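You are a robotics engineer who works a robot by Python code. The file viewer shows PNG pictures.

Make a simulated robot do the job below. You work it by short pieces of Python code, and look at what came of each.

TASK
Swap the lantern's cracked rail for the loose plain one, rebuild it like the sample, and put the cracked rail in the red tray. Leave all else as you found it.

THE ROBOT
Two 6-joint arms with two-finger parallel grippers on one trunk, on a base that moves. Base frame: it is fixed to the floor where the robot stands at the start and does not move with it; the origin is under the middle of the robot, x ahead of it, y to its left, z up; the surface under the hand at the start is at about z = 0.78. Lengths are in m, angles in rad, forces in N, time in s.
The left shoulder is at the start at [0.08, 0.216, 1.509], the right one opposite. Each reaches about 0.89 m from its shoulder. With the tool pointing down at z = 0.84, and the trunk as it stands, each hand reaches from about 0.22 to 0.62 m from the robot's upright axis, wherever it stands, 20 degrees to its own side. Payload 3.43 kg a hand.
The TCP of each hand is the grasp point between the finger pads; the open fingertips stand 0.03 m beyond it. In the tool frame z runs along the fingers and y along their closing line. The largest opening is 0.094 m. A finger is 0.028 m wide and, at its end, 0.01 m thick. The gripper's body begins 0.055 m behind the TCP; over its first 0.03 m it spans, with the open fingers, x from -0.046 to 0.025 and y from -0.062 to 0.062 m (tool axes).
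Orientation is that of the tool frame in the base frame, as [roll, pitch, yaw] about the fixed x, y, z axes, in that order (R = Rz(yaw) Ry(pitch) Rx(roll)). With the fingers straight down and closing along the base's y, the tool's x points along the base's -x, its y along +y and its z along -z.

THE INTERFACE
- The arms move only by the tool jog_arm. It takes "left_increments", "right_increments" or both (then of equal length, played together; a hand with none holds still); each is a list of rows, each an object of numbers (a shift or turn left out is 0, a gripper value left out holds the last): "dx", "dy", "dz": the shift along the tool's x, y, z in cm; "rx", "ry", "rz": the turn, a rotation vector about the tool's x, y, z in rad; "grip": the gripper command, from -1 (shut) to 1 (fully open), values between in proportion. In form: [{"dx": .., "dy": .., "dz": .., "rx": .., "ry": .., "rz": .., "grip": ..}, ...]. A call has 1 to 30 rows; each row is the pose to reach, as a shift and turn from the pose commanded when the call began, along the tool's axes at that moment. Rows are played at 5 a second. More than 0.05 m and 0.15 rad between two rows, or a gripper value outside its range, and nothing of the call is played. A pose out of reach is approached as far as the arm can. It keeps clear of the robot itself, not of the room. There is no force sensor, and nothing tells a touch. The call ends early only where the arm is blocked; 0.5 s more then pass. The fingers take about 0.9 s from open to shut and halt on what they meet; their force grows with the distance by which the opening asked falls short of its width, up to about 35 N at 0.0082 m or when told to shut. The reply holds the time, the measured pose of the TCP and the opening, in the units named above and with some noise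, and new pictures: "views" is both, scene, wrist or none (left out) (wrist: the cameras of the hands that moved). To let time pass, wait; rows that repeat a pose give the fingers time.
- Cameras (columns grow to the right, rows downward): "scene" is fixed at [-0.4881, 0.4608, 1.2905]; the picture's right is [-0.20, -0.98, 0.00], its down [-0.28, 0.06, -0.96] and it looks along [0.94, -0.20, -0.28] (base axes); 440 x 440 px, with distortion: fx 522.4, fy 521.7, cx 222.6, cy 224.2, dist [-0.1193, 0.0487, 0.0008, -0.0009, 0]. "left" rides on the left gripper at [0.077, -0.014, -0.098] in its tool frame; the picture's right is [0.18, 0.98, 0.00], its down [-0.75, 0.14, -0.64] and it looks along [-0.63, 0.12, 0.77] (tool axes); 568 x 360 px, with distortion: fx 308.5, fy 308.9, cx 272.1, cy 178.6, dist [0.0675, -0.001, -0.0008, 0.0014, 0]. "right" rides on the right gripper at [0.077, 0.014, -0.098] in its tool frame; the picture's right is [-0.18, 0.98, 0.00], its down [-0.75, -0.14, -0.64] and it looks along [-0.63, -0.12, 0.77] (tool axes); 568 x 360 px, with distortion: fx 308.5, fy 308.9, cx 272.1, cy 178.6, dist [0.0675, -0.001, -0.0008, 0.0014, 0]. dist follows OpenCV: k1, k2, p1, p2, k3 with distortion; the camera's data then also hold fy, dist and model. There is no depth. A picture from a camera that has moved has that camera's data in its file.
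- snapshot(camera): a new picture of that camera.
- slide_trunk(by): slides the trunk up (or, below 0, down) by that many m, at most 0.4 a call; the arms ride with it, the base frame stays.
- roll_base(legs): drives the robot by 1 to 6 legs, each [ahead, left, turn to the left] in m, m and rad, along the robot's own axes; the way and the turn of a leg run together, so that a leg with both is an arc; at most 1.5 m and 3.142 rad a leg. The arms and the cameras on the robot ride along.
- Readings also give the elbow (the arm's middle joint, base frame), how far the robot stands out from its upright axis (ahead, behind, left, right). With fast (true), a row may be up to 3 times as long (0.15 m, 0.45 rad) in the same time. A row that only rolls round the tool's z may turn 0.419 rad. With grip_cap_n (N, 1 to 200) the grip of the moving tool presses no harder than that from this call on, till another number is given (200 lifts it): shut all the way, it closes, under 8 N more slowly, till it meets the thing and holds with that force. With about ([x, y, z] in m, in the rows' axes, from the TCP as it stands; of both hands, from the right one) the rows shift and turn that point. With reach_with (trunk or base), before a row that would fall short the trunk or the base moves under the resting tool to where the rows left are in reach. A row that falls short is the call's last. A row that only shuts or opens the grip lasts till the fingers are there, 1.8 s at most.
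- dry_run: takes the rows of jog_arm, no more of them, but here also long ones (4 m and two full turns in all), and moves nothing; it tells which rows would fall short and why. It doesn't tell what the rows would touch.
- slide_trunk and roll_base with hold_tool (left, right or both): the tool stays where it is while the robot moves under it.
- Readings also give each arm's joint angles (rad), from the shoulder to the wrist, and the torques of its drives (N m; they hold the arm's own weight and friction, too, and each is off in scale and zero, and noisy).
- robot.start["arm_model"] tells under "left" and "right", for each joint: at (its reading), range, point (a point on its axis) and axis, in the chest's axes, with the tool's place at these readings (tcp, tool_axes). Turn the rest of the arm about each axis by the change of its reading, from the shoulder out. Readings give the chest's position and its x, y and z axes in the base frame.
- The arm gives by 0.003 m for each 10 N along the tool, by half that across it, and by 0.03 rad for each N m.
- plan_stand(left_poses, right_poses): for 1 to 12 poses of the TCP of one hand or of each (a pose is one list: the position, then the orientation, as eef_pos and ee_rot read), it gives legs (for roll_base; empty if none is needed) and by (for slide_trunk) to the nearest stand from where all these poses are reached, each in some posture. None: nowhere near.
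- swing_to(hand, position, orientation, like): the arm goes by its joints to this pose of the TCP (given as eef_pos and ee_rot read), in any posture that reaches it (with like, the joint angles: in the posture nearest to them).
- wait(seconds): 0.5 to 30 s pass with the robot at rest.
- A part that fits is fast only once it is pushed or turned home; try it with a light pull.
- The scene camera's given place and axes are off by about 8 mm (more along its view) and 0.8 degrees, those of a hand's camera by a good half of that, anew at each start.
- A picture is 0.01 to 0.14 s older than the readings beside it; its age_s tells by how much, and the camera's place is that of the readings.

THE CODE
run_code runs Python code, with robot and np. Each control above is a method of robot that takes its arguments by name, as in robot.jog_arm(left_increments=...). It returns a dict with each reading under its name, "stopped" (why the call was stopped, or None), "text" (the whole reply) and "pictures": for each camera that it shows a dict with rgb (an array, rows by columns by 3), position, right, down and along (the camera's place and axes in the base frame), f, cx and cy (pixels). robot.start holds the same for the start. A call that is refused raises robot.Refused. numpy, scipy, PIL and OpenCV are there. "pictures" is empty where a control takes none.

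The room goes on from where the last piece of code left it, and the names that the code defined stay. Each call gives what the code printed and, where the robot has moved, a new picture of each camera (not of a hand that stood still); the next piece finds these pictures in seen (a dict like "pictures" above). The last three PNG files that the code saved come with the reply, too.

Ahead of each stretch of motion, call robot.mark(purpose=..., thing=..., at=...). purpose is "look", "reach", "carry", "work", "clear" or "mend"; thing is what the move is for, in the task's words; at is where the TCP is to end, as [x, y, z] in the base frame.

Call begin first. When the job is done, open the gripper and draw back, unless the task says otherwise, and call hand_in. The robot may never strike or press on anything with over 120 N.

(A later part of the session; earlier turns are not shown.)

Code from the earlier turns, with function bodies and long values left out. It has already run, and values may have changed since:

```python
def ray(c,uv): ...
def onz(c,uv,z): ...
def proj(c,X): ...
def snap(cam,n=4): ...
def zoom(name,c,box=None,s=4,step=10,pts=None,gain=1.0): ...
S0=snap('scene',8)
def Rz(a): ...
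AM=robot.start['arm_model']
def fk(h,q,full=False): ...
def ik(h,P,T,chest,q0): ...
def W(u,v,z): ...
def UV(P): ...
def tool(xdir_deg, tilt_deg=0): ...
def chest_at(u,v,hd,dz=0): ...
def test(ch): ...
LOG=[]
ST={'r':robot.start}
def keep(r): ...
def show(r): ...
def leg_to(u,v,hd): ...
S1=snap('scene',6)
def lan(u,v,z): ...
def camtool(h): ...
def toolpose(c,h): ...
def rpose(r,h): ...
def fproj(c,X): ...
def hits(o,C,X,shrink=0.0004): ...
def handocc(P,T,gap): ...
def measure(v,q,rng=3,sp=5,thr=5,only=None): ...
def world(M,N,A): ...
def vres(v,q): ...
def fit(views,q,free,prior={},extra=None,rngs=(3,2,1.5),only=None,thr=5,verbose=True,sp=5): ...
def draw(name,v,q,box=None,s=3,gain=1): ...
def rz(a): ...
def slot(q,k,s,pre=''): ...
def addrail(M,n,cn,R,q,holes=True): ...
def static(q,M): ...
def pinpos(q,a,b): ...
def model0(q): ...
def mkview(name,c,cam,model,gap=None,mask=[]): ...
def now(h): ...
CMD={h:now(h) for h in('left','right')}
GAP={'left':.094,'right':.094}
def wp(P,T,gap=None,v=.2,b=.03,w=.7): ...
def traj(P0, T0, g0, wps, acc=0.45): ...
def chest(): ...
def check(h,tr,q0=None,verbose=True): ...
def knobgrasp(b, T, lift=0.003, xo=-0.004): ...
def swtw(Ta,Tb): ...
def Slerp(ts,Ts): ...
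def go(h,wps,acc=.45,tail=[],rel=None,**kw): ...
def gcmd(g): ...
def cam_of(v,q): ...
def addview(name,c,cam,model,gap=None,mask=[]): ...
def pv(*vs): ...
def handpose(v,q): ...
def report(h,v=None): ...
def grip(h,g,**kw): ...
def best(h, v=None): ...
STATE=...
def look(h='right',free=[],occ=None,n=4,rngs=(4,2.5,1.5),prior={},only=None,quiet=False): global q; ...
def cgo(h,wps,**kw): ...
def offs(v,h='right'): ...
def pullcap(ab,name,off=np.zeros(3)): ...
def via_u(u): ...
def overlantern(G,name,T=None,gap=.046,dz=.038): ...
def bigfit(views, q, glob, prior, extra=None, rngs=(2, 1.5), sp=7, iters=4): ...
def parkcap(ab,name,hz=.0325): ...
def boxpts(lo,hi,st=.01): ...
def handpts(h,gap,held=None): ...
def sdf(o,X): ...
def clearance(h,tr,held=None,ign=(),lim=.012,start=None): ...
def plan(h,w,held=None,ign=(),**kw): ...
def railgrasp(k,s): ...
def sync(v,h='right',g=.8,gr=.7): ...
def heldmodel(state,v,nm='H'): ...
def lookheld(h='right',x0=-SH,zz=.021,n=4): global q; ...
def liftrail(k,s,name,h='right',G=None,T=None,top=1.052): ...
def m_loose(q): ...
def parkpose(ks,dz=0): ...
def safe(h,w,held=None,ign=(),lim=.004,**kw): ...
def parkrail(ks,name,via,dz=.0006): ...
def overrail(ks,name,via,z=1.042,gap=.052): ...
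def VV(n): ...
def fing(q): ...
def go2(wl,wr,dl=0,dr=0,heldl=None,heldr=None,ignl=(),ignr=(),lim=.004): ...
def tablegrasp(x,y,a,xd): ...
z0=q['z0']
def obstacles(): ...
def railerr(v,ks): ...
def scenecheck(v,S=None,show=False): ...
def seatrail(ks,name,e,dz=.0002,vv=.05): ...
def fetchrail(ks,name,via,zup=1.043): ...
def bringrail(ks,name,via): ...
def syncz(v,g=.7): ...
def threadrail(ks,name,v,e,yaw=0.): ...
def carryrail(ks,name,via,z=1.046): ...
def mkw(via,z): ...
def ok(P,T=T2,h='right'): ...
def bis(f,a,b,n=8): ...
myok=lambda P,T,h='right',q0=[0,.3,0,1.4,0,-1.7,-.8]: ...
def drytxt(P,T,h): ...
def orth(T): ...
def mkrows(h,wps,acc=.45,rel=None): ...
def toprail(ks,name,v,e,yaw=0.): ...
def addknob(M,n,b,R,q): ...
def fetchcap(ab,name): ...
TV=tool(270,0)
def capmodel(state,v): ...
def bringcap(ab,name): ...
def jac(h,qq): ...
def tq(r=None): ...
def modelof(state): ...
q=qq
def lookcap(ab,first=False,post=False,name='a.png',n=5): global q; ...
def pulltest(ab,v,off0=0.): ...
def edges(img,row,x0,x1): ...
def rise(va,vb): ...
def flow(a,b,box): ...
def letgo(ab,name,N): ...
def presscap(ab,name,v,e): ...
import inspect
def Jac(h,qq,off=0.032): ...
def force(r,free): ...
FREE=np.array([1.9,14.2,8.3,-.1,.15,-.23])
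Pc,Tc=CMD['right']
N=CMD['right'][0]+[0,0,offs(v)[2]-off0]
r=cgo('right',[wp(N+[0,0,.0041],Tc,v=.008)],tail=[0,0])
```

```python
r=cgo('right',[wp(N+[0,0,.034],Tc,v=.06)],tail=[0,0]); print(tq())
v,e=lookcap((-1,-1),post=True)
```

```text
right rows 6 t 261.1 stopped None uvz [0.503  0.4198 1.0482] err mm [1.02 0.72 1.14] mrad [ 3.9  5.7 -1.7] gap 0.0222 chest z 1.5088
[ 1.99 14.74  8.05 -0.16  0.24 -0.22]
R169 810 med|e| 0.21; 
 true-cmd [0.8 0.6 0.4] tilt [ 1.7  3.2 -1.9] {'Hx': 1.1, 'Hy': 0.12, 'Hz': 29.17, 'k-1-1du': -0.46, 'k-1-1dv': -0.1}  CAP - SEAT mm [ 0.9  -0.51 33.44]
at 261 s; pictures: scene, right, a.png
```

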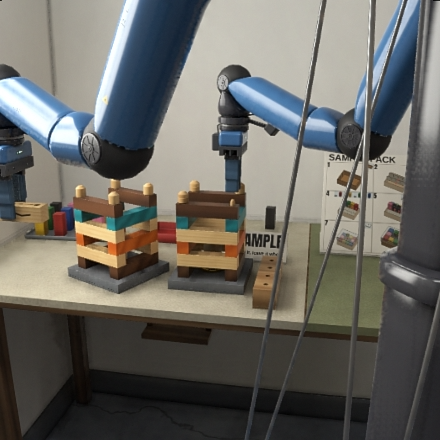

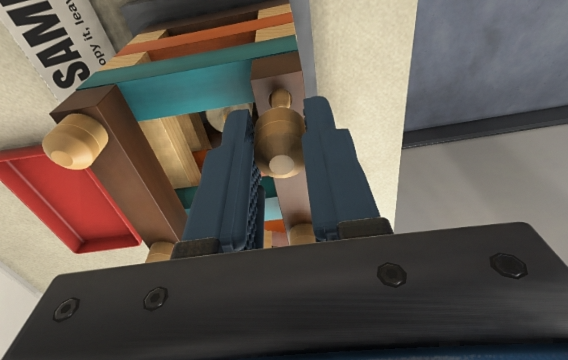

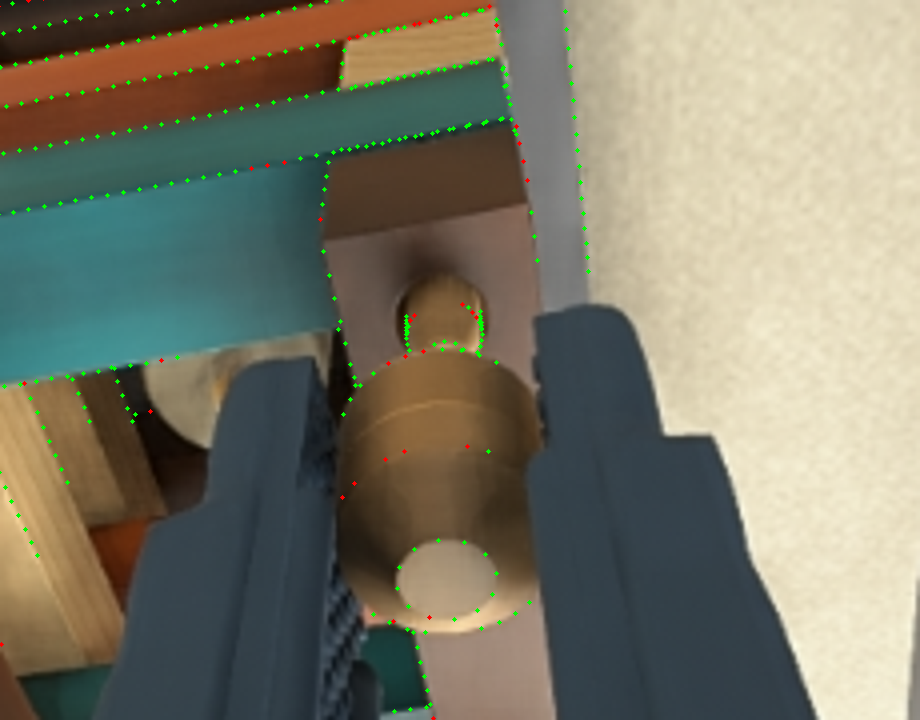

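```python
Pc,Tc=CMD['right']; S=W(.5016,.4190,1.0142); G=W(.5016,.4188,1.0182)
robot.mark(purpose='mend',thing='near right cap',at=[float(a) for a in G])
r=cgo('right',[wp(S+[0,0,.024],Tc,v=.04,b=.003),wp(S,Tc,v=.025)],tail=[0,.032,.032,.032]); print(tq(),force(r,FREE))
r=cgo('right',[wp(G,Tc,v=.02)],tail=[0,0]); print(tq(),force(r,FREE))
q.update(Hx=.0003,Hy=.0002,Hz=.0338)
v,e=lookcap((-1,-1),name='b.png')
```

```text
right rows 11 t 263.6 stopped None uvz [0.5026 0.4198 1.0152] err mm [1.03 0.81 0.96] mrad [ 2.8  3.9 -2.5] gap 0.0317 chest z 1.5088
[ 2.13 15.26  9.1  -0.16  0.16 -0.26] (array([ 0.3, -0.1,  2.4]), array([ 0.09, -0.05,  0.03,  0.01,  0.  , -0.03]), array([ 0.35, -0.51,  2.46,  0.09,  0.02,  0.03]))
right rows 4 t 265.2 stopped None uvz [0.5015 0.4191 1.0198] err mm [-0.12  0.34  1.56] mrad [ 1.3  2.9 -0.1] gap 0.0226 chest z 1.5088
[ 1.98 14.63  8.62 -0.09  0.19 -0.25] (array([0.1, 0.1, 0.8]), array([ 0.08, -0.04,  0.02,  0.01,  0.  , -0.02]), array([ 0.17, -0.15,  0.88,  0.07,  0.02,  0.02]))
R170 814 med|e| 0.22; 
 true-cmd [-0.1  1.5 -0.1] tilt [ 1.4  2.7 -1.5] {'Hx': 1.13, 'Hy': 0.24, 'Hz': 33.28}  CAP - SEAT mm [-0.52  0.1  -0.09]
at 265 s; pictures: scene, right, b.png
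```

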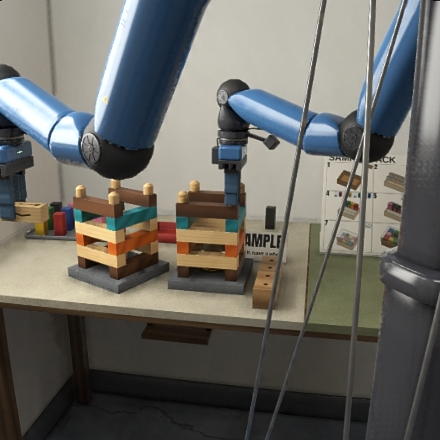

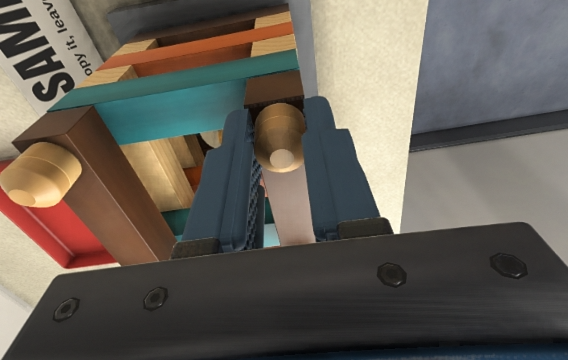

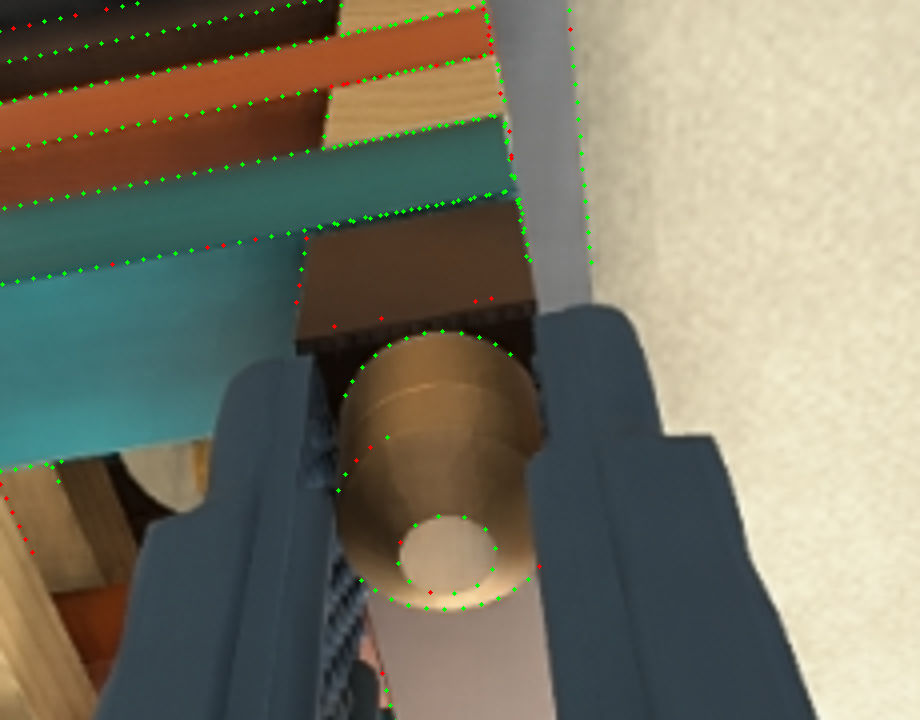

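```python
off0=.00045; G=W(.5020,.4188,1.0177)
robot.mark(purpose='work',thing='near right cap',at=[float(a) for a in G])
r=cgo('right',[wp(G-[0,0,.0098],Tc,v=.022)],tail=[0,0]); print(tq(),force(r,FREE))
q['Hz']-=.001; v,e=lookcap((-1,-1),name='b.png')
N=CMD['right'][0]+[0,0,offs(v)[2]-off0]; print(UV(N))
```

```text
right rows 5 t 266.3 stopped None uvz [0.5024 0.4201 1.0191] err mm [ 0.36  1.32 11.24] mrad [ 9.5 -0.7 -1. ] gap 0.0226 chest z 1.509
[ 2.24  6.53  3.37 -0.18  0.11 -0.25] (array([  0.3,  -0.3, -16.1]), array([ 0.18, -0.3 ,  0.19,  0.02,  0.01, -0.02]), array([ -0.26,  -1.84, -15.76,   0.39,  -0.12,   0.02]))
R171 811 med|e| 0.22; 
 true-cmd [0.3 1.8 9.5] tilt [ 8.8 -2.1 -2. ] {'Hx': 1.21, 'Hy': 0.18, 'Hz': 32.65}  CAP - SEAT mm [ 0.53  0.53 -0.19]
[0.502  0.4188 1.0169]
at 266 s; pictures: scene, b.png
```

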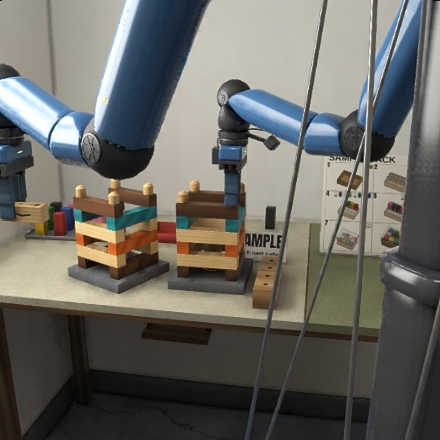

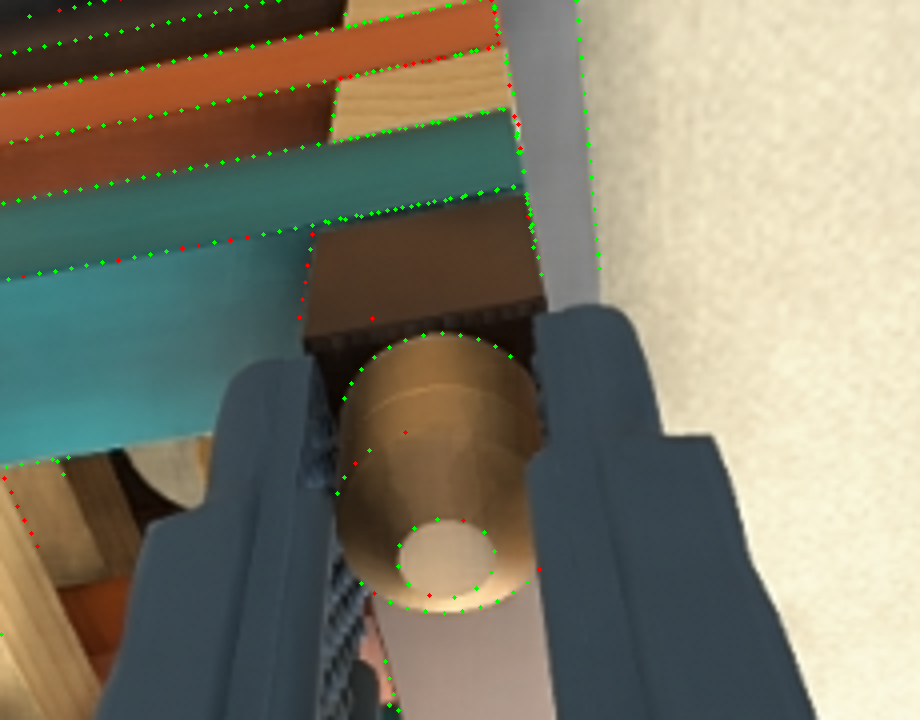

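```python
r=cgo('right',[wp(N-[0,0,.001],Tc,v=.03,b=0),wp(N+[0,0,.0019],Tc,v=.008)],tail=[0,0]); print(tq(),force(r,FREE))
v,e=lookcap((-1,-1),name='c.png'); print('held back by mm',(off0-offs(v)[2])*1000)
```

```text
right rows 6 t 268.4 stopped None uvz [0.5014 0.4184 1.0221] err mm [-0.61 -0.36  3.3 ] mrad [1.5 6.  1.2] gap 0.0226 chest z 1.509
[ 1.94 15.19  8.12 -0.08  0.13 -0.23] (array([-0. ,  0.1,  0.7]), array([ 0.06,  0.65, -0.41,  0.01, -0.03, -0.  ]), array([ 1.94,  2.83,  0.1 , -0.68,  0.49,  0.  ]))
R172 823 med|e| 0.24; 
 true-cmd [-0.4  1.   2.5] tilt [ 1.9  2.9 -1.2] {'Hx': 1.04, 'Hy': 0.21, 'Hz': 32.91}  CAP - SEAT mm [-0.38 -0.33  3.55]
held back by mm -2.080184066358077
at 268 s; pictures: scene, right, c.png
```

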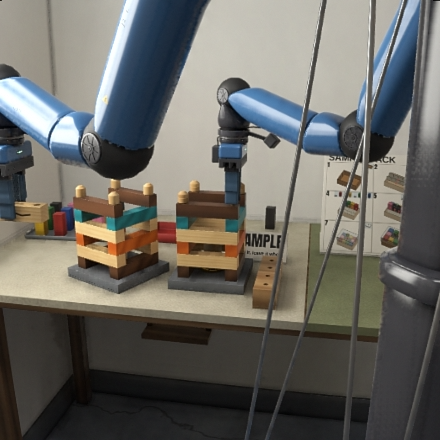

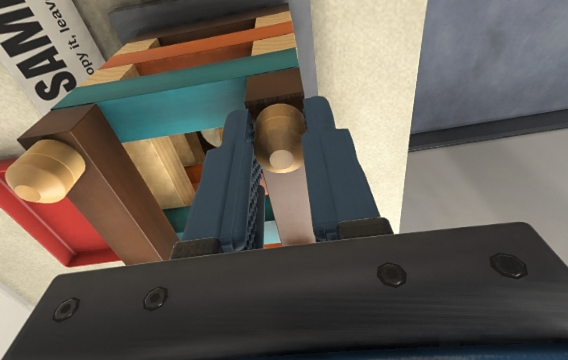

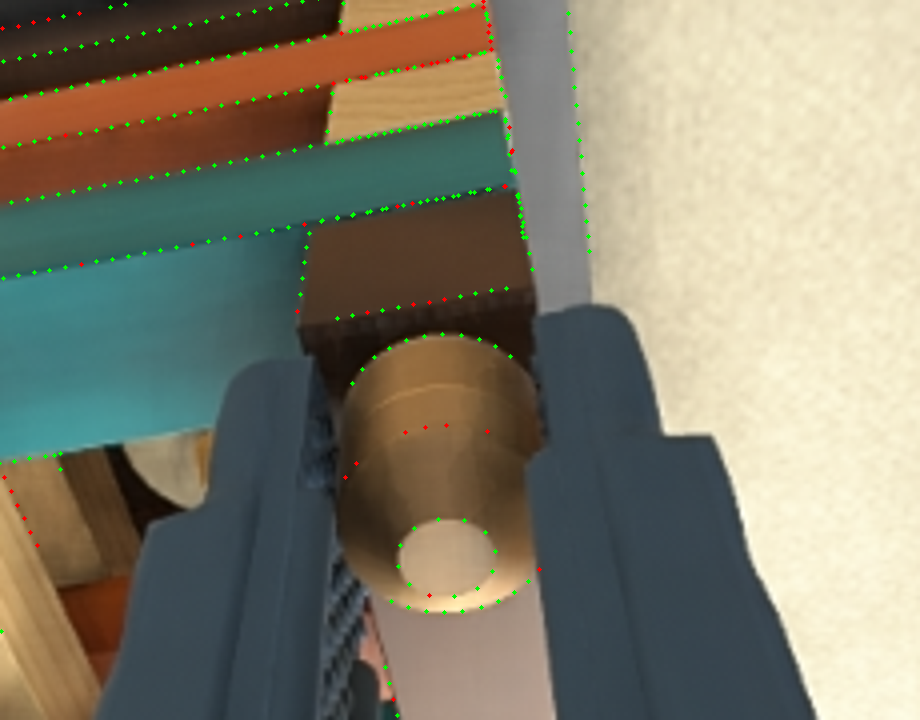

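```python
for r in LOG[-2:]: print(r['text'],'\n')
print(robot.dry_run(right_increments=[dict(dz=0)])['text'])
print(robot.dry_run(right_increments=[dict(dz=-60)]))
```

```text
t: 266.3
left_eef_pos: [0.4916, 0.6395, 1.0519]
left_ee_rot: [-3.14, 0.001, -1.961]
left_finger_gap: 0.0269
left_joint angles: [0.363, 0.358, 0.0, 1.564, 0.0, -1.92, 0.511]
left_joint torques: [-0.8, 18.16, 1.19, 5.16, 0.11, -0.02, 0.01]
left_elbow: [0.2512, 0.4461, 1.1805]
right_eef_pos: [0.6262, 0.1948, 1.0182]
right_ee_rot: [-3.141, 0.011, -1.965]
right_finger_gap: 0.0226
right_joint angles: [-0.293, 0.286, 0.0, 1.56, 0.005, -1.838, -0.576]
right_joint torques: [2.24, 6.53, -0.46, 3.37, -0.18, 0.11, -0.25]
right_elbow: [0.3657, 0.015, 1.1703]
right joints allow a turn about the tool's z of: [3.491, -2.443]
trunk travel left (down, up): [-0.84, 0.0]
robot x, y, heading: [0.1122, 0.1204, 0.304]
stands out: [0.573, 0.374, 0.434, 0.37]
chest position: [0.1086, 0.1183, 1.509]
chest axes: [[0.9537, 0.3007, 0.0014], [-0.3007, 0.9537, -0.0003], [-0.0014, -0.0001, 1.0]] 

t: 268.4
left_eef_pos: [0.4931, 0.6411, 1.0512]
left_ee_rot: [-3.141, 0.001, -1.961]
left_finger_gap: 0.0269
left_joint angles: [0.363, 0.358, 0.0, 1.564, -0.002, -1.922, 0.511]
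left_joint torques: [-0.85, 17.57, 1.12, 5.07, 0.14, 0.18, 0.03]
left_elbow: [0.2512, 0.4461, 1.1805]
right_eef_pos: [0.6246, 0.1941, 1.0216]
right_ee_rot: [3.139, 0.003, -1.965]
right_finger_gap: 0.0226
right_joint angles: [-0.297, 0.286, 0.0, 1.576, 0.005, -1.861, -0.574]
right_joint torques: [1.94, 15.19, -0.1, 8.12, -0.08, 0.13, -0.23]
right_elbow: [0.3657, 0.015, 1.1703]
right joints allow a turn about the tool's z of: [3.491, -2.443]
trunk travel left (down, up): [-0.84, 0.0]
robot x, y, heading: [0.1122, 0.1204, 0.304]
stands out: [0.575, 0.374, 0.433, 0.37]
chest position: [0.1103, 0.1183, 1.509]
chest axes: [[0.9537, 0.3007, 0.0], [-0.3007, 0.9537, -0.0001], [0.0, 0.0001, 1.0]] 

every row is in reach
{'stopped': None, 'text': 'right hand would fall short: row 1 (row 1: joint 5 at its end (1 is at the shoulder); short by 0.548 m and 0.0 rad; no clear posture reaches the last pose from here; with reach_with the robot looks for a place from which the rows are in reach)', 'right hand would fall short': 'row 1 (row 1: joint 5 at its end (1 is at the shoulder); short by 0.548 m and 0.0 rad; no clear posture reaches the last pose from here; with reach_with the robot looks for a place from which the rows are in reach)', 'pictures': {}}
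at 268 s; pictures: scene
```

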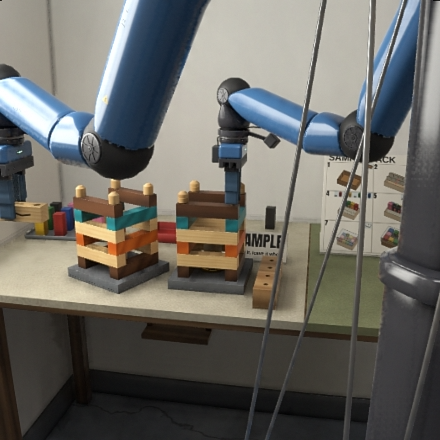

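```python
r=cgo('right',[wp(N+[0,0,.032],Tc,v=.06)],tail=[0,0]); print(tq())
v,e=lookcap((-1,-1),post=True)
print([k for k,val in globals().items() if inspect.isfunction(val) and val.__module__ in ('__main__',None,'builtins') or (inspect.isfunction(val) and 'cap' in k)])
```

```text
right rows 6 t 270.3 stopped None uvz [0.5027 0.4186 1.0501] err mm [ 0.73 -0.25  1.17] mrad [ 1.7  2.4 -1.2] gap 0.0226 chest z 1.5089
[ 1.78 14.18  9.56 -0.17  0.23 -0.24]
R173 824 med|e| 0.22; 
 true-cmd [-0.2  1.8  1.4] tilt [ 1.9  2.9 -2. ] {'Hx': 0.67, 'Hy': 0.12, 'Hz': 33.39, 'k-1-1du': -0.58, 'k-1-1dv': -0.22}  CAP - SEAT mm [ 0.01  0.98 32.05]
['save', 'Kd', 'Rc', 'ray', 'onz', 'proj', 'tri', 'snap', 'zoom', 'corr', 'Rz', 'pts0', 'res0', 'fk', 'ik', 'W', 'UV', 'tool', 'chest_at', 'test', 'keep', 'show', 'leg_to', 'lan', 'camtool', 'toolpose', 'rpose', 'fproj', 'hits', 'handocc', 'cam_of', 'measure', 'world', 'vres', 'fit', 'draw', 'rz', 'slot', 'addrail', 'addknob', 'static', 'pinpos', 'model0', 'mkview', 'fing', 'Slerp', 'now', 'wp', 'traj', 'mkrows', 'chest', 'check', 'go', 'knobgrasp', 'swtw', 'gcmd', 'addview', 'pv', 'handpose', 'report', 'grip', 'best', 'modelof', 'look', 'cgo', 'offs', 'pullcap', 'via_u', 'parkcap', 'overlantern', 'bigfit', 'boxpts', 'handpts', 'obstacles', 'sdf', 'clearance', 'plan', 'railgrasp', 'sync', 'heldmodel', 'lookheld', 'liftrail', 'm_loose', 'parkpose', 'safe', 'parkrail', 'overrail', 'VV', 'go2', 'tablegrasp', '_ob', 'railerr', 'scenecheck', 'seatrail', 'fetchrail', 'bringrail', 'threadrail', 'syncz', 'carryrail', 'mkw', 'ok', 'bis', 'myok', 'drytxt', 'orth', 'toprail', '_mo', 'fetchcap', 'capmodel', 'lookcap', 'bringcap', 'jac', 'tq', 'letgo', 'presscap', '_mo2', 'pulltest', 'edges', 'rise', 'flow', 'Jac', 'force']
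at 270 s; pictures: scene, right, a.png
```

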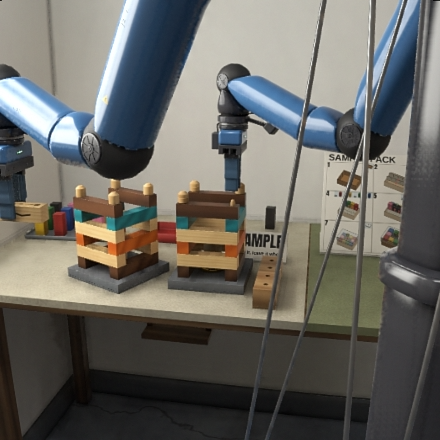

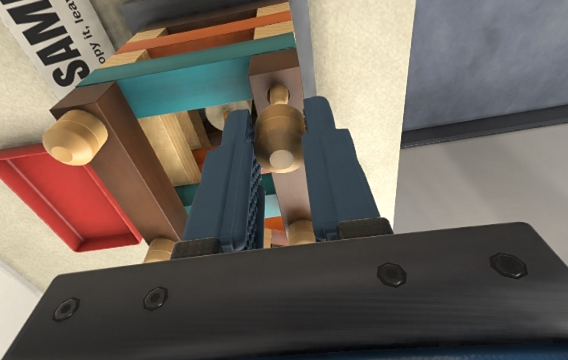

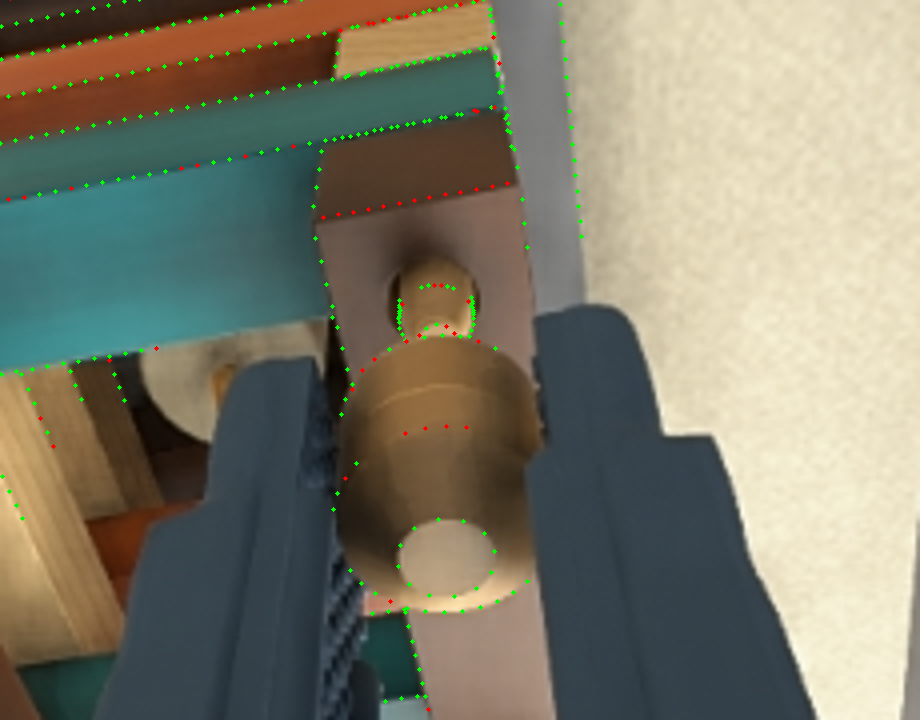

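```python
for r in LOG:
    if (185<r['t']<198) or r['t']<32:
        print(r['t'],np.round(UV(np.array(r['right_eef_pos'])),4),r['right_finger_gap'],tq(r))
```

```text
2.4 [0.4568 0.5049 1.1009] 0.0939 [ 1.82 18.16  8.35 -0.09  0.06 -0.34]
5.6 [0.474  0.4638 1.0891] 0.0638 [ 1.69 13.7   8.53 -0.41  0.57 -0.27]
8.8 [0.4823 0.4133 1.0585] 0.0428 [ 1.7   9.77  8.63 -0.95  0.8  -0.28]
9.9 [0.4867 0.4118 1.0204] 0.0428 [ 2.16  9.37  9.22 -0.87  0.8  -0.23]
10.9 [0.4859 0.4136 1.0207] 0.0221 [ 1.68  7.28  8.46 -0.68  0.35 -0.27]
12.4 [0.4866 0.4125 1.0494] 0.0221 [ 2.06  9.06  9.04 -0.82  0.77 -0.22]
15.8 [0.6053 0.2639 0.8146] 0.0221 [ 2.39  7.54  8.14 -0.19  0.89 -0.27]
16.6 [0.6056 0.2637 0.815 ] 0.037 [ 2.1   7.53  8.25 -0.34  0.82 -0.2 ]
21.1 [0.6149 0.4176 1.0562] 0.0462 [ 1.03 18.33  9.26 -0.21  0.07 -0.23]
22.4 [0.6146 0.4177 1.0186] 0.0462 [ 1.42 18.09  8.96 -0.12  0.14 -0.23]
24.4 [0.6171 0.418  1.0167] 0.0229 [ 1.85 20.76  9.57 -0.05  0.15 -0.25]
25.8 [0.6159 0.4184 1.0553] 0.0229 [ 1.66 18.59  8.45 -0.07  0.06 -0.18]
29.2 [0.5602 0.2657 0.8146] 0.0229 [ 1.82 11.14  7.99 -0.11  0.1  -0.25]
30.0 [0.5603 0.2659 0.8144] 0.0399 [ 1.47 11.14  8.   -0.14  0.1  -0.23]
185.9 [0.4996 0.2686 0.8483] 0.0448 [ 2.06  8.52  8.66 -0.15  0.14 -0.21]
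187.0 [0.4992 0.2672 0.8148] 0.0448 [ 2.39  9.    8.42 -0.11  0.15 -0.25]
188.2 [0.4994 0.2675 0.8152] 0.023 [ 1.47  8.71  7.82 -0.07  0.22 -0.25]
191.7 [0.6151 0.5316 1.0551] 0.023 [ 1.97 21.46  8.75 -0.06  0.07 -0.35]
193.9 [0.6162 0.533  1.0192] 0.023 [ 3.17 20.54  7.59 -0.2   0.71 -0.25]
194.6 [0.6162 0.533  1.0192] 0.023 [ 2.36 16.68  6.38 -0.15  0.72 -0.24]
195.2 [0.6162 0.5328 1.0192] 0.023 [ 1.58 21.58  8.32 -0.28  0.12 -0.17]
196.3 [0.6175 0.5328 1.0253] 0.0237 [ 1.82 23.96 10.23 -0.15  0.1  -0.24]
197.1 [0.6176 0.5326 1.0274] 0.0416 [ 1.69 23.18  8.55 -0.15  0.13 -0.24]
at 270 s; pictures: none, as the robot has not moved
```

```python
robot.mark(purpose='work',thing='near right cap',at=[float(a) for a in N])
r=cgo('right',[wp(N+[0,0,.024],Tc,v=.04,b=.003),wp(N-[0,0,.009],Tc,v=.022)],tail=[0,0]); print(tq(),force(r,FREE))
q['Hz']=.0325; q['Hx']=.0011; v,e=lookcap((-1,-1),name='b.png')
N2=CMD['right'][0]+[0,0,offs(v)[2]-.0008]; print(UV(N2))
```

```text
right rows 11 t 272.6 stopped None uvz [0.5015 0.4206 1.0181] err mm [-0.51  1.81 10.14] mrad [ 9.7 -1.1 -1.5] gap 0.0226 chest z 1.5091
[ 2.09  5.82  3.25 -0.09  0.14 -0.23] (array([ -0. ,   0. , -17.1]), array([ 0.2 , -0.6 ,  0.38,  0.02,  0.03,  0.  ]), array([ -1.37,  -2.87, -16.45,   0.72,  -0.31,  -0.  ]))
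R174 826 med|e| 0.23; 
 true-cmd [-0.5  2.5  8.9] tilt [ 8.8 -3.8 -2. ] {'Hx': 1.36, 'Hy': 0.26, 'Hz': 31.98}  CAP - SEAT mm [-0.21  1.2  -0.02]
[0.502  0.4188 1.0161]
at 273 s; pictures: scene, right, b.png
```

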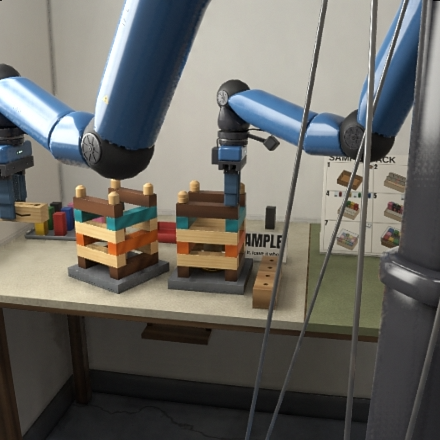

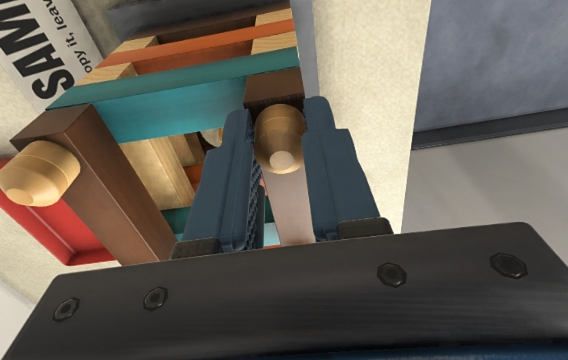

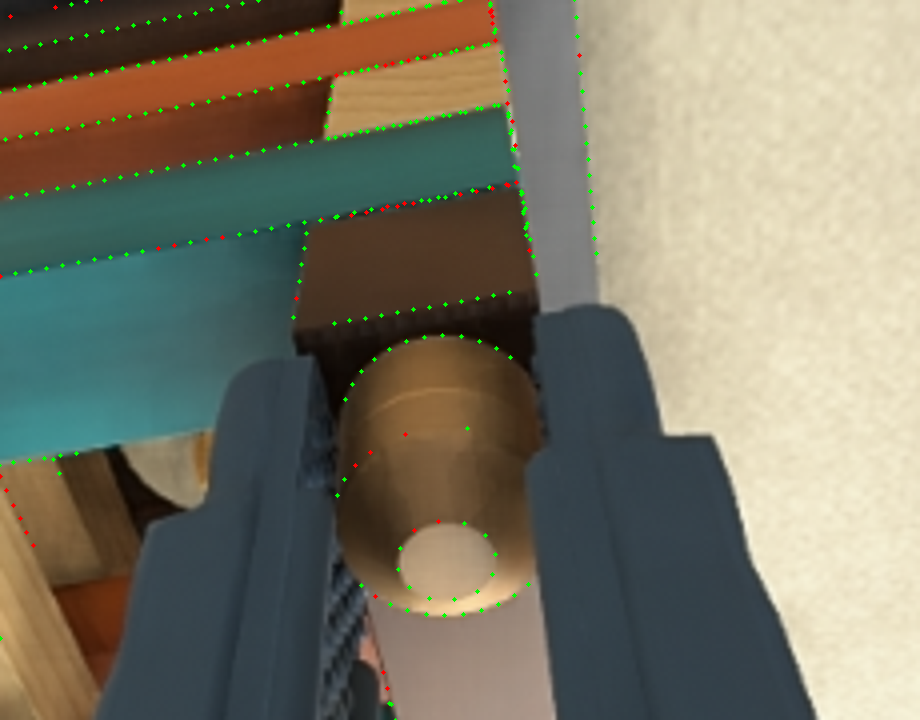

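```python
r=cgo('right',[wp(N2-[0,0,.0015],Tc,v=.03)],tail=[0,0,0,0],grip_cap_n=1); print(tq(),force(r,FREE))
r=cgo('right',[wp(N2+[0,0,.005],Tc,v=.012)]); print(tq(),force(r,FREE))
q['Hz']+=.005; v,e=lookcap((-1,-1),name='c.png')
```

```text
right rows 6 t 273.9 stopped None uvz [0.5017 0.4196 1.0158] err mm [-0.33  0.84  1.25] mrad [ 5.1 -2.5 -3.8] gap 0.0233 chest z 1.5086
[ 2.55 14.16  7.73 -0.06  0.17 -0.27] (array([ 0.2,  0.1, -1.1]), array([ 0.6 ,  0.38, -0.24,  0.07, -0.02, -0.04]), array([ 2.47,  1.  , -1.52, -0.2 ,  0.6 ,  0.04]))
right rows 3 t 275.1 stopped None uvz [0.5014 0.421  1.0215] err mm [-0.62  2.2   0.42] mrad [ 4.1  1.  -0.9] gap 0.0233 chest z 1.5086
[ 2.3  15.24  8.95 -0.12  0.08 -0.29] (array([ 0. , -0.4,  2.4]), array([ 0.29,  0.09, -0.06,  0.03, -0.  , -0.06]), array([ 0.97, -0.38,  2.32,  0.01,  0.23,  0.06]))
R175 839 med|e| 0.24; 
 true-cmd [0.  1.5 0.2] tilt [ 1.6 -1.2 -1.6] {'Hx': 1.18, 'Hy': 0.21, 'Hz': 36.44}  CAP - SEAT mm [ 0.29  0.12 -0.07]
at 275 s; pictures: scene, right, c.png
```

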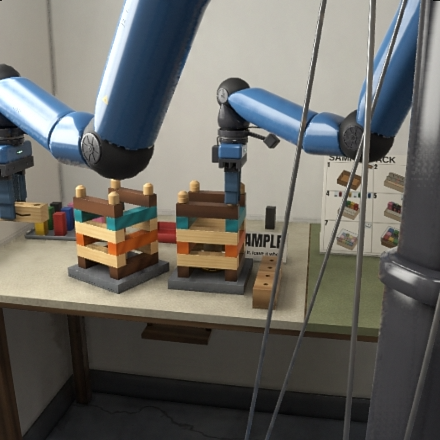

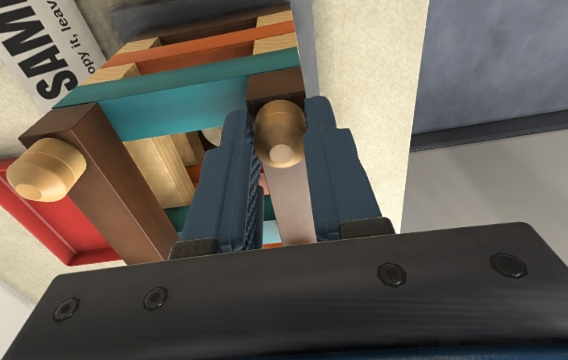

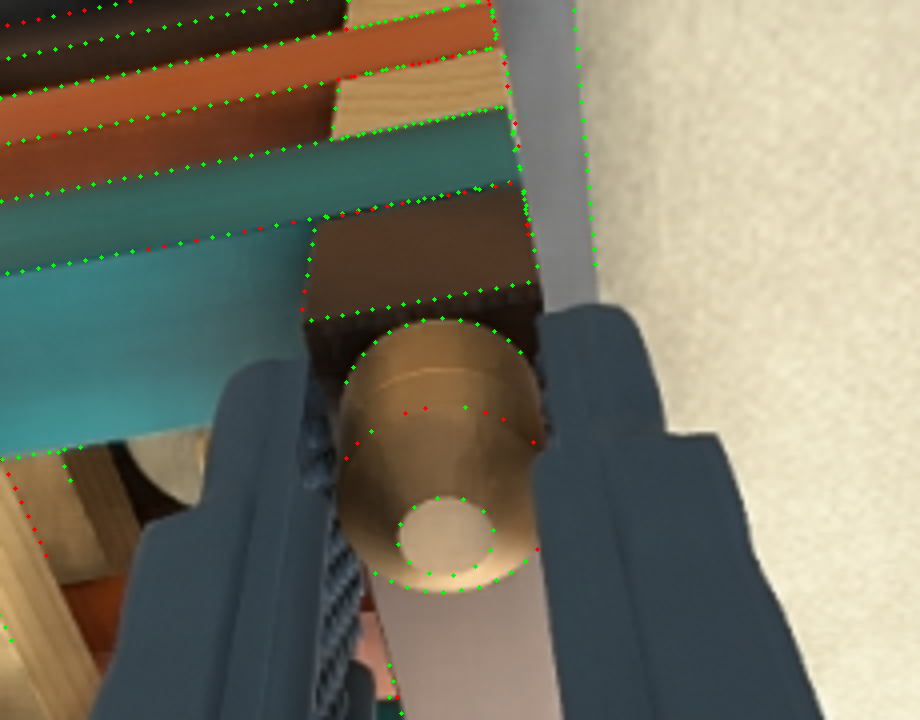

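```python
s=snap('scene',6)
zoom('a.png',S0,None,2); zoom('b.png',s,None,2)
print(AM['left'])
for r in LOG:
    pass
print(sorted(set(tuple(r['robot x, y, heading']) for r in LOG))[:12])
```

```text
{'at': [0.61645, 0.28554, 0.0, 1.72456, 0.00017, -2.00992, -0.61628], 'range': [[-1.8675, 1.8675], [-1.15192, 2.16421], [0.0, 0.0], [0.03491, 2.56563], [-2.86234, 2.86234], [-2.00713, 2.00713], [-3.00197, 3.00197]], 'point': [[0.0796, 0.2155, 0.1021], [0.0796, 0.2155, 0.0003], [0.1047, 0.2332, -0.1041], [0.192, 0.2951, -0.337], [0.2799, 0.3573, -0.3273], [0.4394, 0.4703, -0.2354], [0.4394, 0.4703, -0.3054]], 'axis': [[-0.0002, -0.0001, 1.0], [0.5781, -0.816, 0.0], [0.0, 0.0, 0.0], [0.5781, -0.816, 0.0], [-0.7384, -0.5231, -0.4256], [0.5781, -0.816, 0.0002], [-0.0005, -0.0001, 1.0]], 'slides': [False, False, False, False, False, False, False], 'tcp': [0.4394, 0.4703, -0.4404], 'tool_axes': [[-1.0, -0.0001, -0.0005], [-0.0001, 1.0, 0.0001], [0.0005, 0.0001, -1.0]]}
[(0.1121, 0.1203, 0.304), (0.1121, 0.1204, 0.304), (0.1122, 0.1204, 0.304), (0.1122, 0.1205, 0.304), (0.1123, 0.1206, 0.304)]
at 275 s; pictures: a.png, b.png
```

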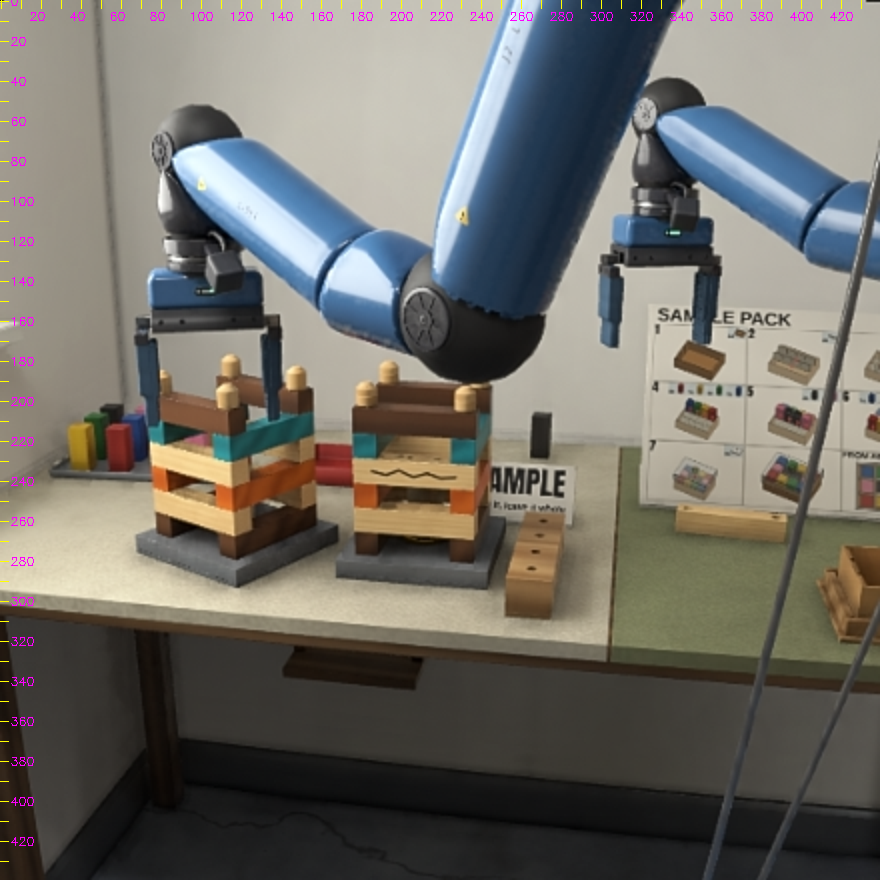

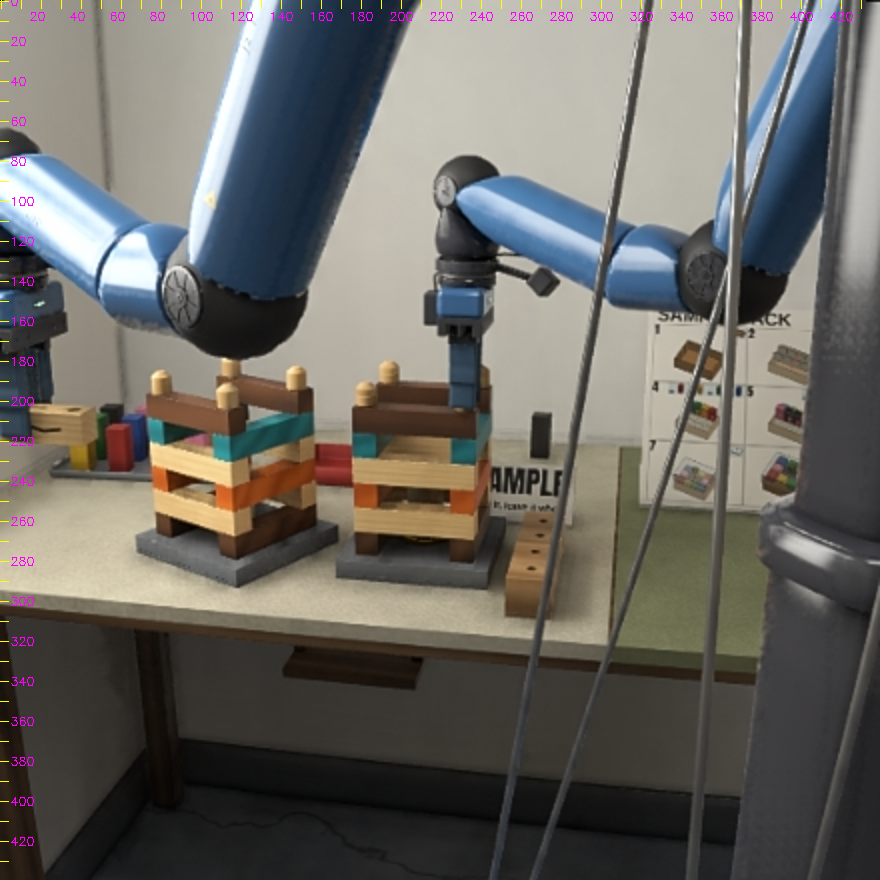

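```python
def plane(c,p1,p2,st):
    x,y,th=st; o=Rz(-th)@(np.array(c['position'])-[x,y,0])
    d1=ray(c,*p1); d2=ray(c,*p2)
    if isinstance(d1,tuple): d1=d1[1]; d2=d2[1]
    n=Rz(-th)@np.cross(d1,d2); return n/np.linalg.norm(n),o
def line(pa,pb):
    out=[]
    for z in (.3,.5,.78,1.0,1.3):
        A=np.array([pa[0][:2],pb[0][:2]]); b=[pa[0]@pa[1]-pa[0][2]*z,pb[0]@pb[1]-pb[0][2]*z]; out.append(np.r_[np.linalg.solve(A,b),z])
    return np.round(out,3)
st0=(0,0,0); st1=(.1122,.1204,.304)
try:
    print(line(plane(S0,(439,72),(356,438),st0),plane(s,(324,0),(247,438),st1)))
    print(line(plane(S0,(439,303),(381,438),st0),plane(s,(403,0),(268,438),st1)))
except Exception as ex: print(ex)
```

```text
ray() takes 2 positional arguments but 3 were given
at 275 s; pictures: none, as the robot has not moved
```

```python
def plane(c,p1,p2,st):
    x,y,th=st; o=Rz(-th)@(np.array(c['position'])-[x,y,0])
    d1,d2=ray(c,[p1,p2]); n=Rz(-th)@np.cross(d1,d2); return n/np.linalg.norm(n),o
print('A',line(plane(S0,(439,72),(356,438),st0),plane(s,(324,0),(247,438),st1)))
print('B',line(plane(S0,(439,303),(381,438),st0),plane(s,(403,0),(268,438),st1)))
# where the other rods lie if they are mirror images
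def topix(c,P,st):
    x,y,th=st; return np.round(proj(c,(Rz(th)@np.array(P).T).T+[x,y,0]),0)
# table legs
print('far left leg foot',UV(onz(s,[(83,402)],0.)[0]))
for px in [(2,310),(12,370),(21,438)]:
    d=ray(s,[px])[0]; p=np.array(s['position'])
    for uu in (.37,.42):
        t=(uu-UV(p)[0])/UV(d)[0]; print('near left leg right edge',px,np.round(UV(p+t*d),3))
print('front edge',[np.round(UV(a),3) for a in onz(s,[(2,300),(150,313),(300,324),(370,331)],z0)])
for px in [(142,336),(208,343),(147,324),(211,329)]:
    d=ray(s,[px])[0]; p=np.array(s['position'])
    print(px,[np.round(UV(p+d*(zz-p[2])/d[2]),3) for zz in (.72,.65,.55)])
```

```text
A [[ 0.278  0.076  0.3  ]
 [ 0.216  0.091  0.5  ]
 [ 0.129  0.112  0.78 ]
 [ 0.061  0.129  1.   ]
 [-0.032  0.152  1.3  ]]
B [[0.18  0.159 0.3  ]
 [0.146 0.129 0.5  ]
 [0.099 0.086 0.78 ]
 [0.061 0.053 1.   ]
 [0.01  0.007 1.3  ]]
far left leg foot [1.0401 1.1395 0.    ]
near left leg right edge (2, 310) [0.37  0.967 0.748]
near left leg right edge (2, 310) [0.42  1.004 0.721]
near left leg right edge (12, 370) [0.37  0.964 0.583]
near left leg right edge (12, 370) [0.42  1.    0.548]
near left leg right edge (21, 438) [0.37  0.969 0.376]
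near left leg right edge (21, 438) [0.42  1.006 0.33 ]
front edge [array([0.359, 0.955, 0.781]), array([0.366, 0.591, 0.781]), array([0.375, 0.264, 0.781]), array([0.368, 0.119, 0.781])]
(142, 336) [array([0.369, 0.613, 0.72 ]), array([0.491, 0.66 , 0.65 ]), array([0.666, 0.725, 0.55 ])]
(208, 343) [array([0.367, 0.461, 0.72 ]), array([0.489, 0.488, 0.65 ]), array([0.663, 0.527, 0.55 ])]
(147, 324) [array([0.427, 0.621, 0.72 ]), array([0.557, 0.668, 0.65 ]), array([0.741, 0.736, 0.55 ])]
(211, 329) [array([0.432, 0.468, 0.72 ]), array([0.562, 0.496, 0.65 ]), array([0.748, 0.537, 0.55 ])]
at 275 s; pictures: none, as the robot has not moved
```

```python
STAND=(.148,.533,-30); leg=leg_to(*STAND); print('leg',leg)
x0,y0,th0=ST['r']['robot x, y, heading']
def ride(s,leg=leg):
    a=leg[2]*s; V=np.eye(2) if abs(a)<1e-9 else np.array([[np.sin(a),-(1-np.cos(a))],[1-np.cos(a),np.sin(a)]])/a
    d=Rz(th0)[:2,:2]@V@(np.array(leg[:2])*s); R=Rz(a); o=np.array([x0,y0,0]); return R, o+np.r_[d,0]-R@o
R1,t1=ride(1)
TRAY=W(.846,.627,.819)
PLend=W(.838,.627,1.105); PL=R1.T@(PLend-t1); TL=R1.T@tool(270,0)
print('left pre-move from',UV(CMD['left'][0]),'to',UV(PL))
ql=np.array(ST['r']['left_joint angles']); qq,e_=ik('left',PL,TL,chest(),ql); print(np.round(qq,2),e_)
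PR=W(.445,.325,1.047); qr,e_=ik('right',PR,TV,chest(),ST['r']['right_joint angles']); print('right',np.round(qr,2),e_)
for s_ in np.linspace(0,1,11):
    R,t=ride(s_); print(round(s_,1),'base',np.round(UV(R@np.array([x0,y0,0])+t)[:2],3),'L',np.round(UV(R@PL+t),3),'R',np.round(UV(R@PR+t),3))
# arm clearance over the lanterns
TOPS=np.array([[.617,.533,1.0],[.503,.533,1.0],[.617,.419,1.0],[.503,.419,1.0]]+[[.54+.085*np.cos(a),.71+.085*np.sin(a),1.0] for a in np.linspace(0,2*np.pi,24)])
def armclear(qq,ch):
    P,T,pts=fk('left',qq,True); cp,cR=ch; pts=[UV(cp+cR@p) for p in pts]; sh,el,wr=pts[1],pts[3],pts[5]
    def seg(a,b): t=np.clip((TOPS-a)@(b-a)/((b-a)@(b-a)),0,1); return np.linalg.norm(TOPS-a-t[:,None]*(b-a),axis=1).min()
    return np.round(el,3), round(seg(sh,el)-.065-.015,3), round(seg(el,wr)-.055-.015,3)
for dz in (0,-.04,-.06,-.08,-.10):
    ch=chest_at(*STAND,dz); q1,e_=ik('left',TRAY,tool(270,0),ch,qq); print(dz,np.round(q1,2),round(e_,4),armclear(q1,ch))
```

```text
leg [0.13140161028778166, 0.3933974047081147, -1.2219581702537128]
left pre-move from [0.21  0.78  1.055] to [0.2048 0.8348 1.105 ]
[ 0.42  0.52  0.    1.48 -0.   -2.    1.67] 2.552002181382751e-11
right [-0.29  0.    0.    2.02 -0.   -2.01 -0.58] 0.0026848526168804614
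0.0 base [0.057 0.154] L [0.205 0.835 1.105] R [0.445 0.325 1.047]
0.1 base [0.044 0.194] L [0.274 0.851 1.105] R [0.45  0.316 1.047]
0.2 base [0.037 0.234] L [0.344 0.859 1.105] R [0.454 0.306 1.047]
0.3 base [0.034 0.276] L [0.415 0.858 1.105] R [0.457 0.296 1.047]
0.4 base [0.036 0.317] L [0.486 0.849 1.105] R [0.458 0.286 1.047]
0.5 base [0.043 0.358] L [0.554 0.831 1.105] R [0.458 0.275 1.047]
0.6 base [0.055 0.398] L [0.62  0.805 1.105] R [0.457 0.265 1.047]
0.7 base [0.072 0.435] L [0.682 0.771 1.105] R [0.455 0.255 1.047]
0.8 base [0.093 0.471] L [0.74  0.729 1.105] R [0.451 0.245 1.047]
0.9 base [0.119 0.504] L [0.792 0.681 1.105] R [0.447 0.236 1.047]
1.0 base [0.148 0.533] L [0.838 0.627 1.105] R [0.441 0.227 1.047]
0 [ 0.42  0.71  0.    0.22  0.   -0.86  1.67] 0.0246 (array([0.587, 0.653, 1.258]), np.float64(0.178), np.float64(0.099))
-0.04 [ 0.42  0.76  0.    0.22  0.   -0.97  1.67] 0.0029 (array([0.6  , 0.652, 1.233]), np.float64(0.153), np.float64(0.1))
-0.06 [ 0.42  0.63  0.    0.54  0.   -1.18  1.67] 0.0 (array([0.568, 0.655, 1.18 ]), np.float64(0.101), np.float64(0.067))
-0.08 [ 0.42  0.57  0.    0.72  0.   -1.3   1.67] 0.0 (array([0.552, 0.657, 1.146]), np.float64(0.069), np.float64(0.043))
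-0.1 [ 0.42  0.54  0.    0.85  0.   -1.39  1.67] 0.0 (array([0.542, 0.658, 1.118]), np.float64(0.043), np.float64(0.023))
at 275 s; pictures: none, as the robot has not moved
```

```python
Pc,Tc=CMD['right']; PR=W(.445,.325,1.042)
robot.mark(purpose='clear',thing='near right cap',at=[float(a) for a in PR])
grip('right',.042); STATE['caps'][(-1,-1)]=('on',None); q['k-1-1du']=0.; q['k-1-1dv']=0.
assert ST['r']['right_finger_gap']>.038
PLend=W(.838,.627,1.10); PL=R1.T@(PLend-t1)
wr=[wp(np.r_[Pc[:2],1.053],TV,v=.08,b=.008),wp(W(.48,.375,1.051),TV,gap=.06,v=.15,b=.02),wp(PR,TV,gap=.09,v=.15)]
wl=[wp(PL,TL,v=.1)]
for h,w in(('left',wl),('right',wr)):
    rows,tr,_=mkrows(h,w,rel=CMD[h]); print(h,len(rows)); check(h,tr,None,False); clearance(h,tr,-.0064 if h=='left' else None)
    print(robot.dry_run(**{h+'_increments':rows})['text'])
print(GAP)
```

```text
right gap 0.0423 t 275.7 None
left 11
rows 11 max ik err mm 0.0 q min [ 0.36  0.36  1.47 -0.   -1.98  0.55] max [ 0.42  0.52  1.58  0.   -1.94  1.67]
 close: {}
every row is in reach
right 7
rows 7 max ik err mm 0.0 q min [-0.3   0.    1.6  -0.   -2.01 -0.58] max [-0.29  0.3   2.   -0.   -1.89 -0.57]
 close: {('tips', 'k-1-1'): (0.009, 0.5)}
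every row is in reach
{'left': 0.0, 'right': 0.042}
at 276 s; pictures: scene, right
```

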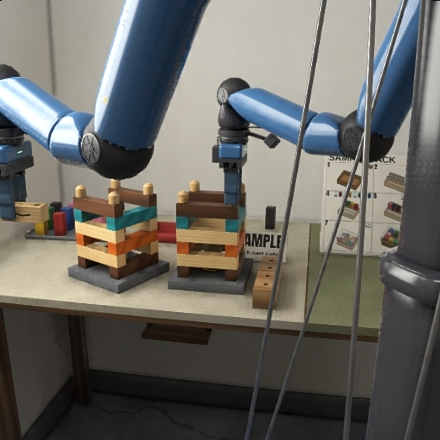

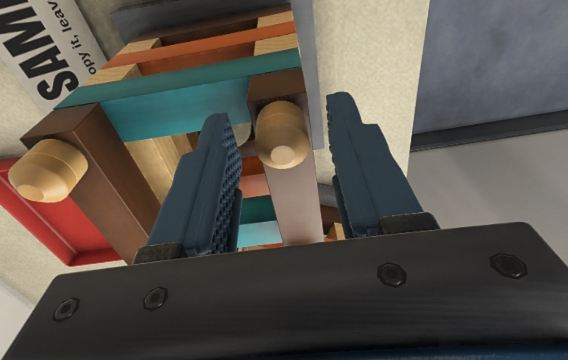

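```python
r=safe('right',wr,grip_cap_n=200)
s=snap('scene',8)
d=dict(s); d['rgb']=np.hstack([S0['rgb'][172:300,160:260],S1['rgb'][172:300,160:260],s['rgb'][172:300,160:260]])
from PIL import Image
Image.fromarray(np.clip(d['rgb'],0,255).astype(np.uint8)).resize((1500,640),Image.BICUBIC).save('a.png')
print(ST['r']['left_finger_gap'])
```

```text
close: {('tips', 'k-1-1'): (0.009, 0.5)}
right rows 7 t 277.6 stopped None uvz [0.4462 0.3252 1.0431] err mm [1.2  0.18 1.05] mrad [ 1.   1.5 -0.8] gap 0.0902 chest z 1.5086
0.0269
at 278 s; pictures: scene, right, a.png
```

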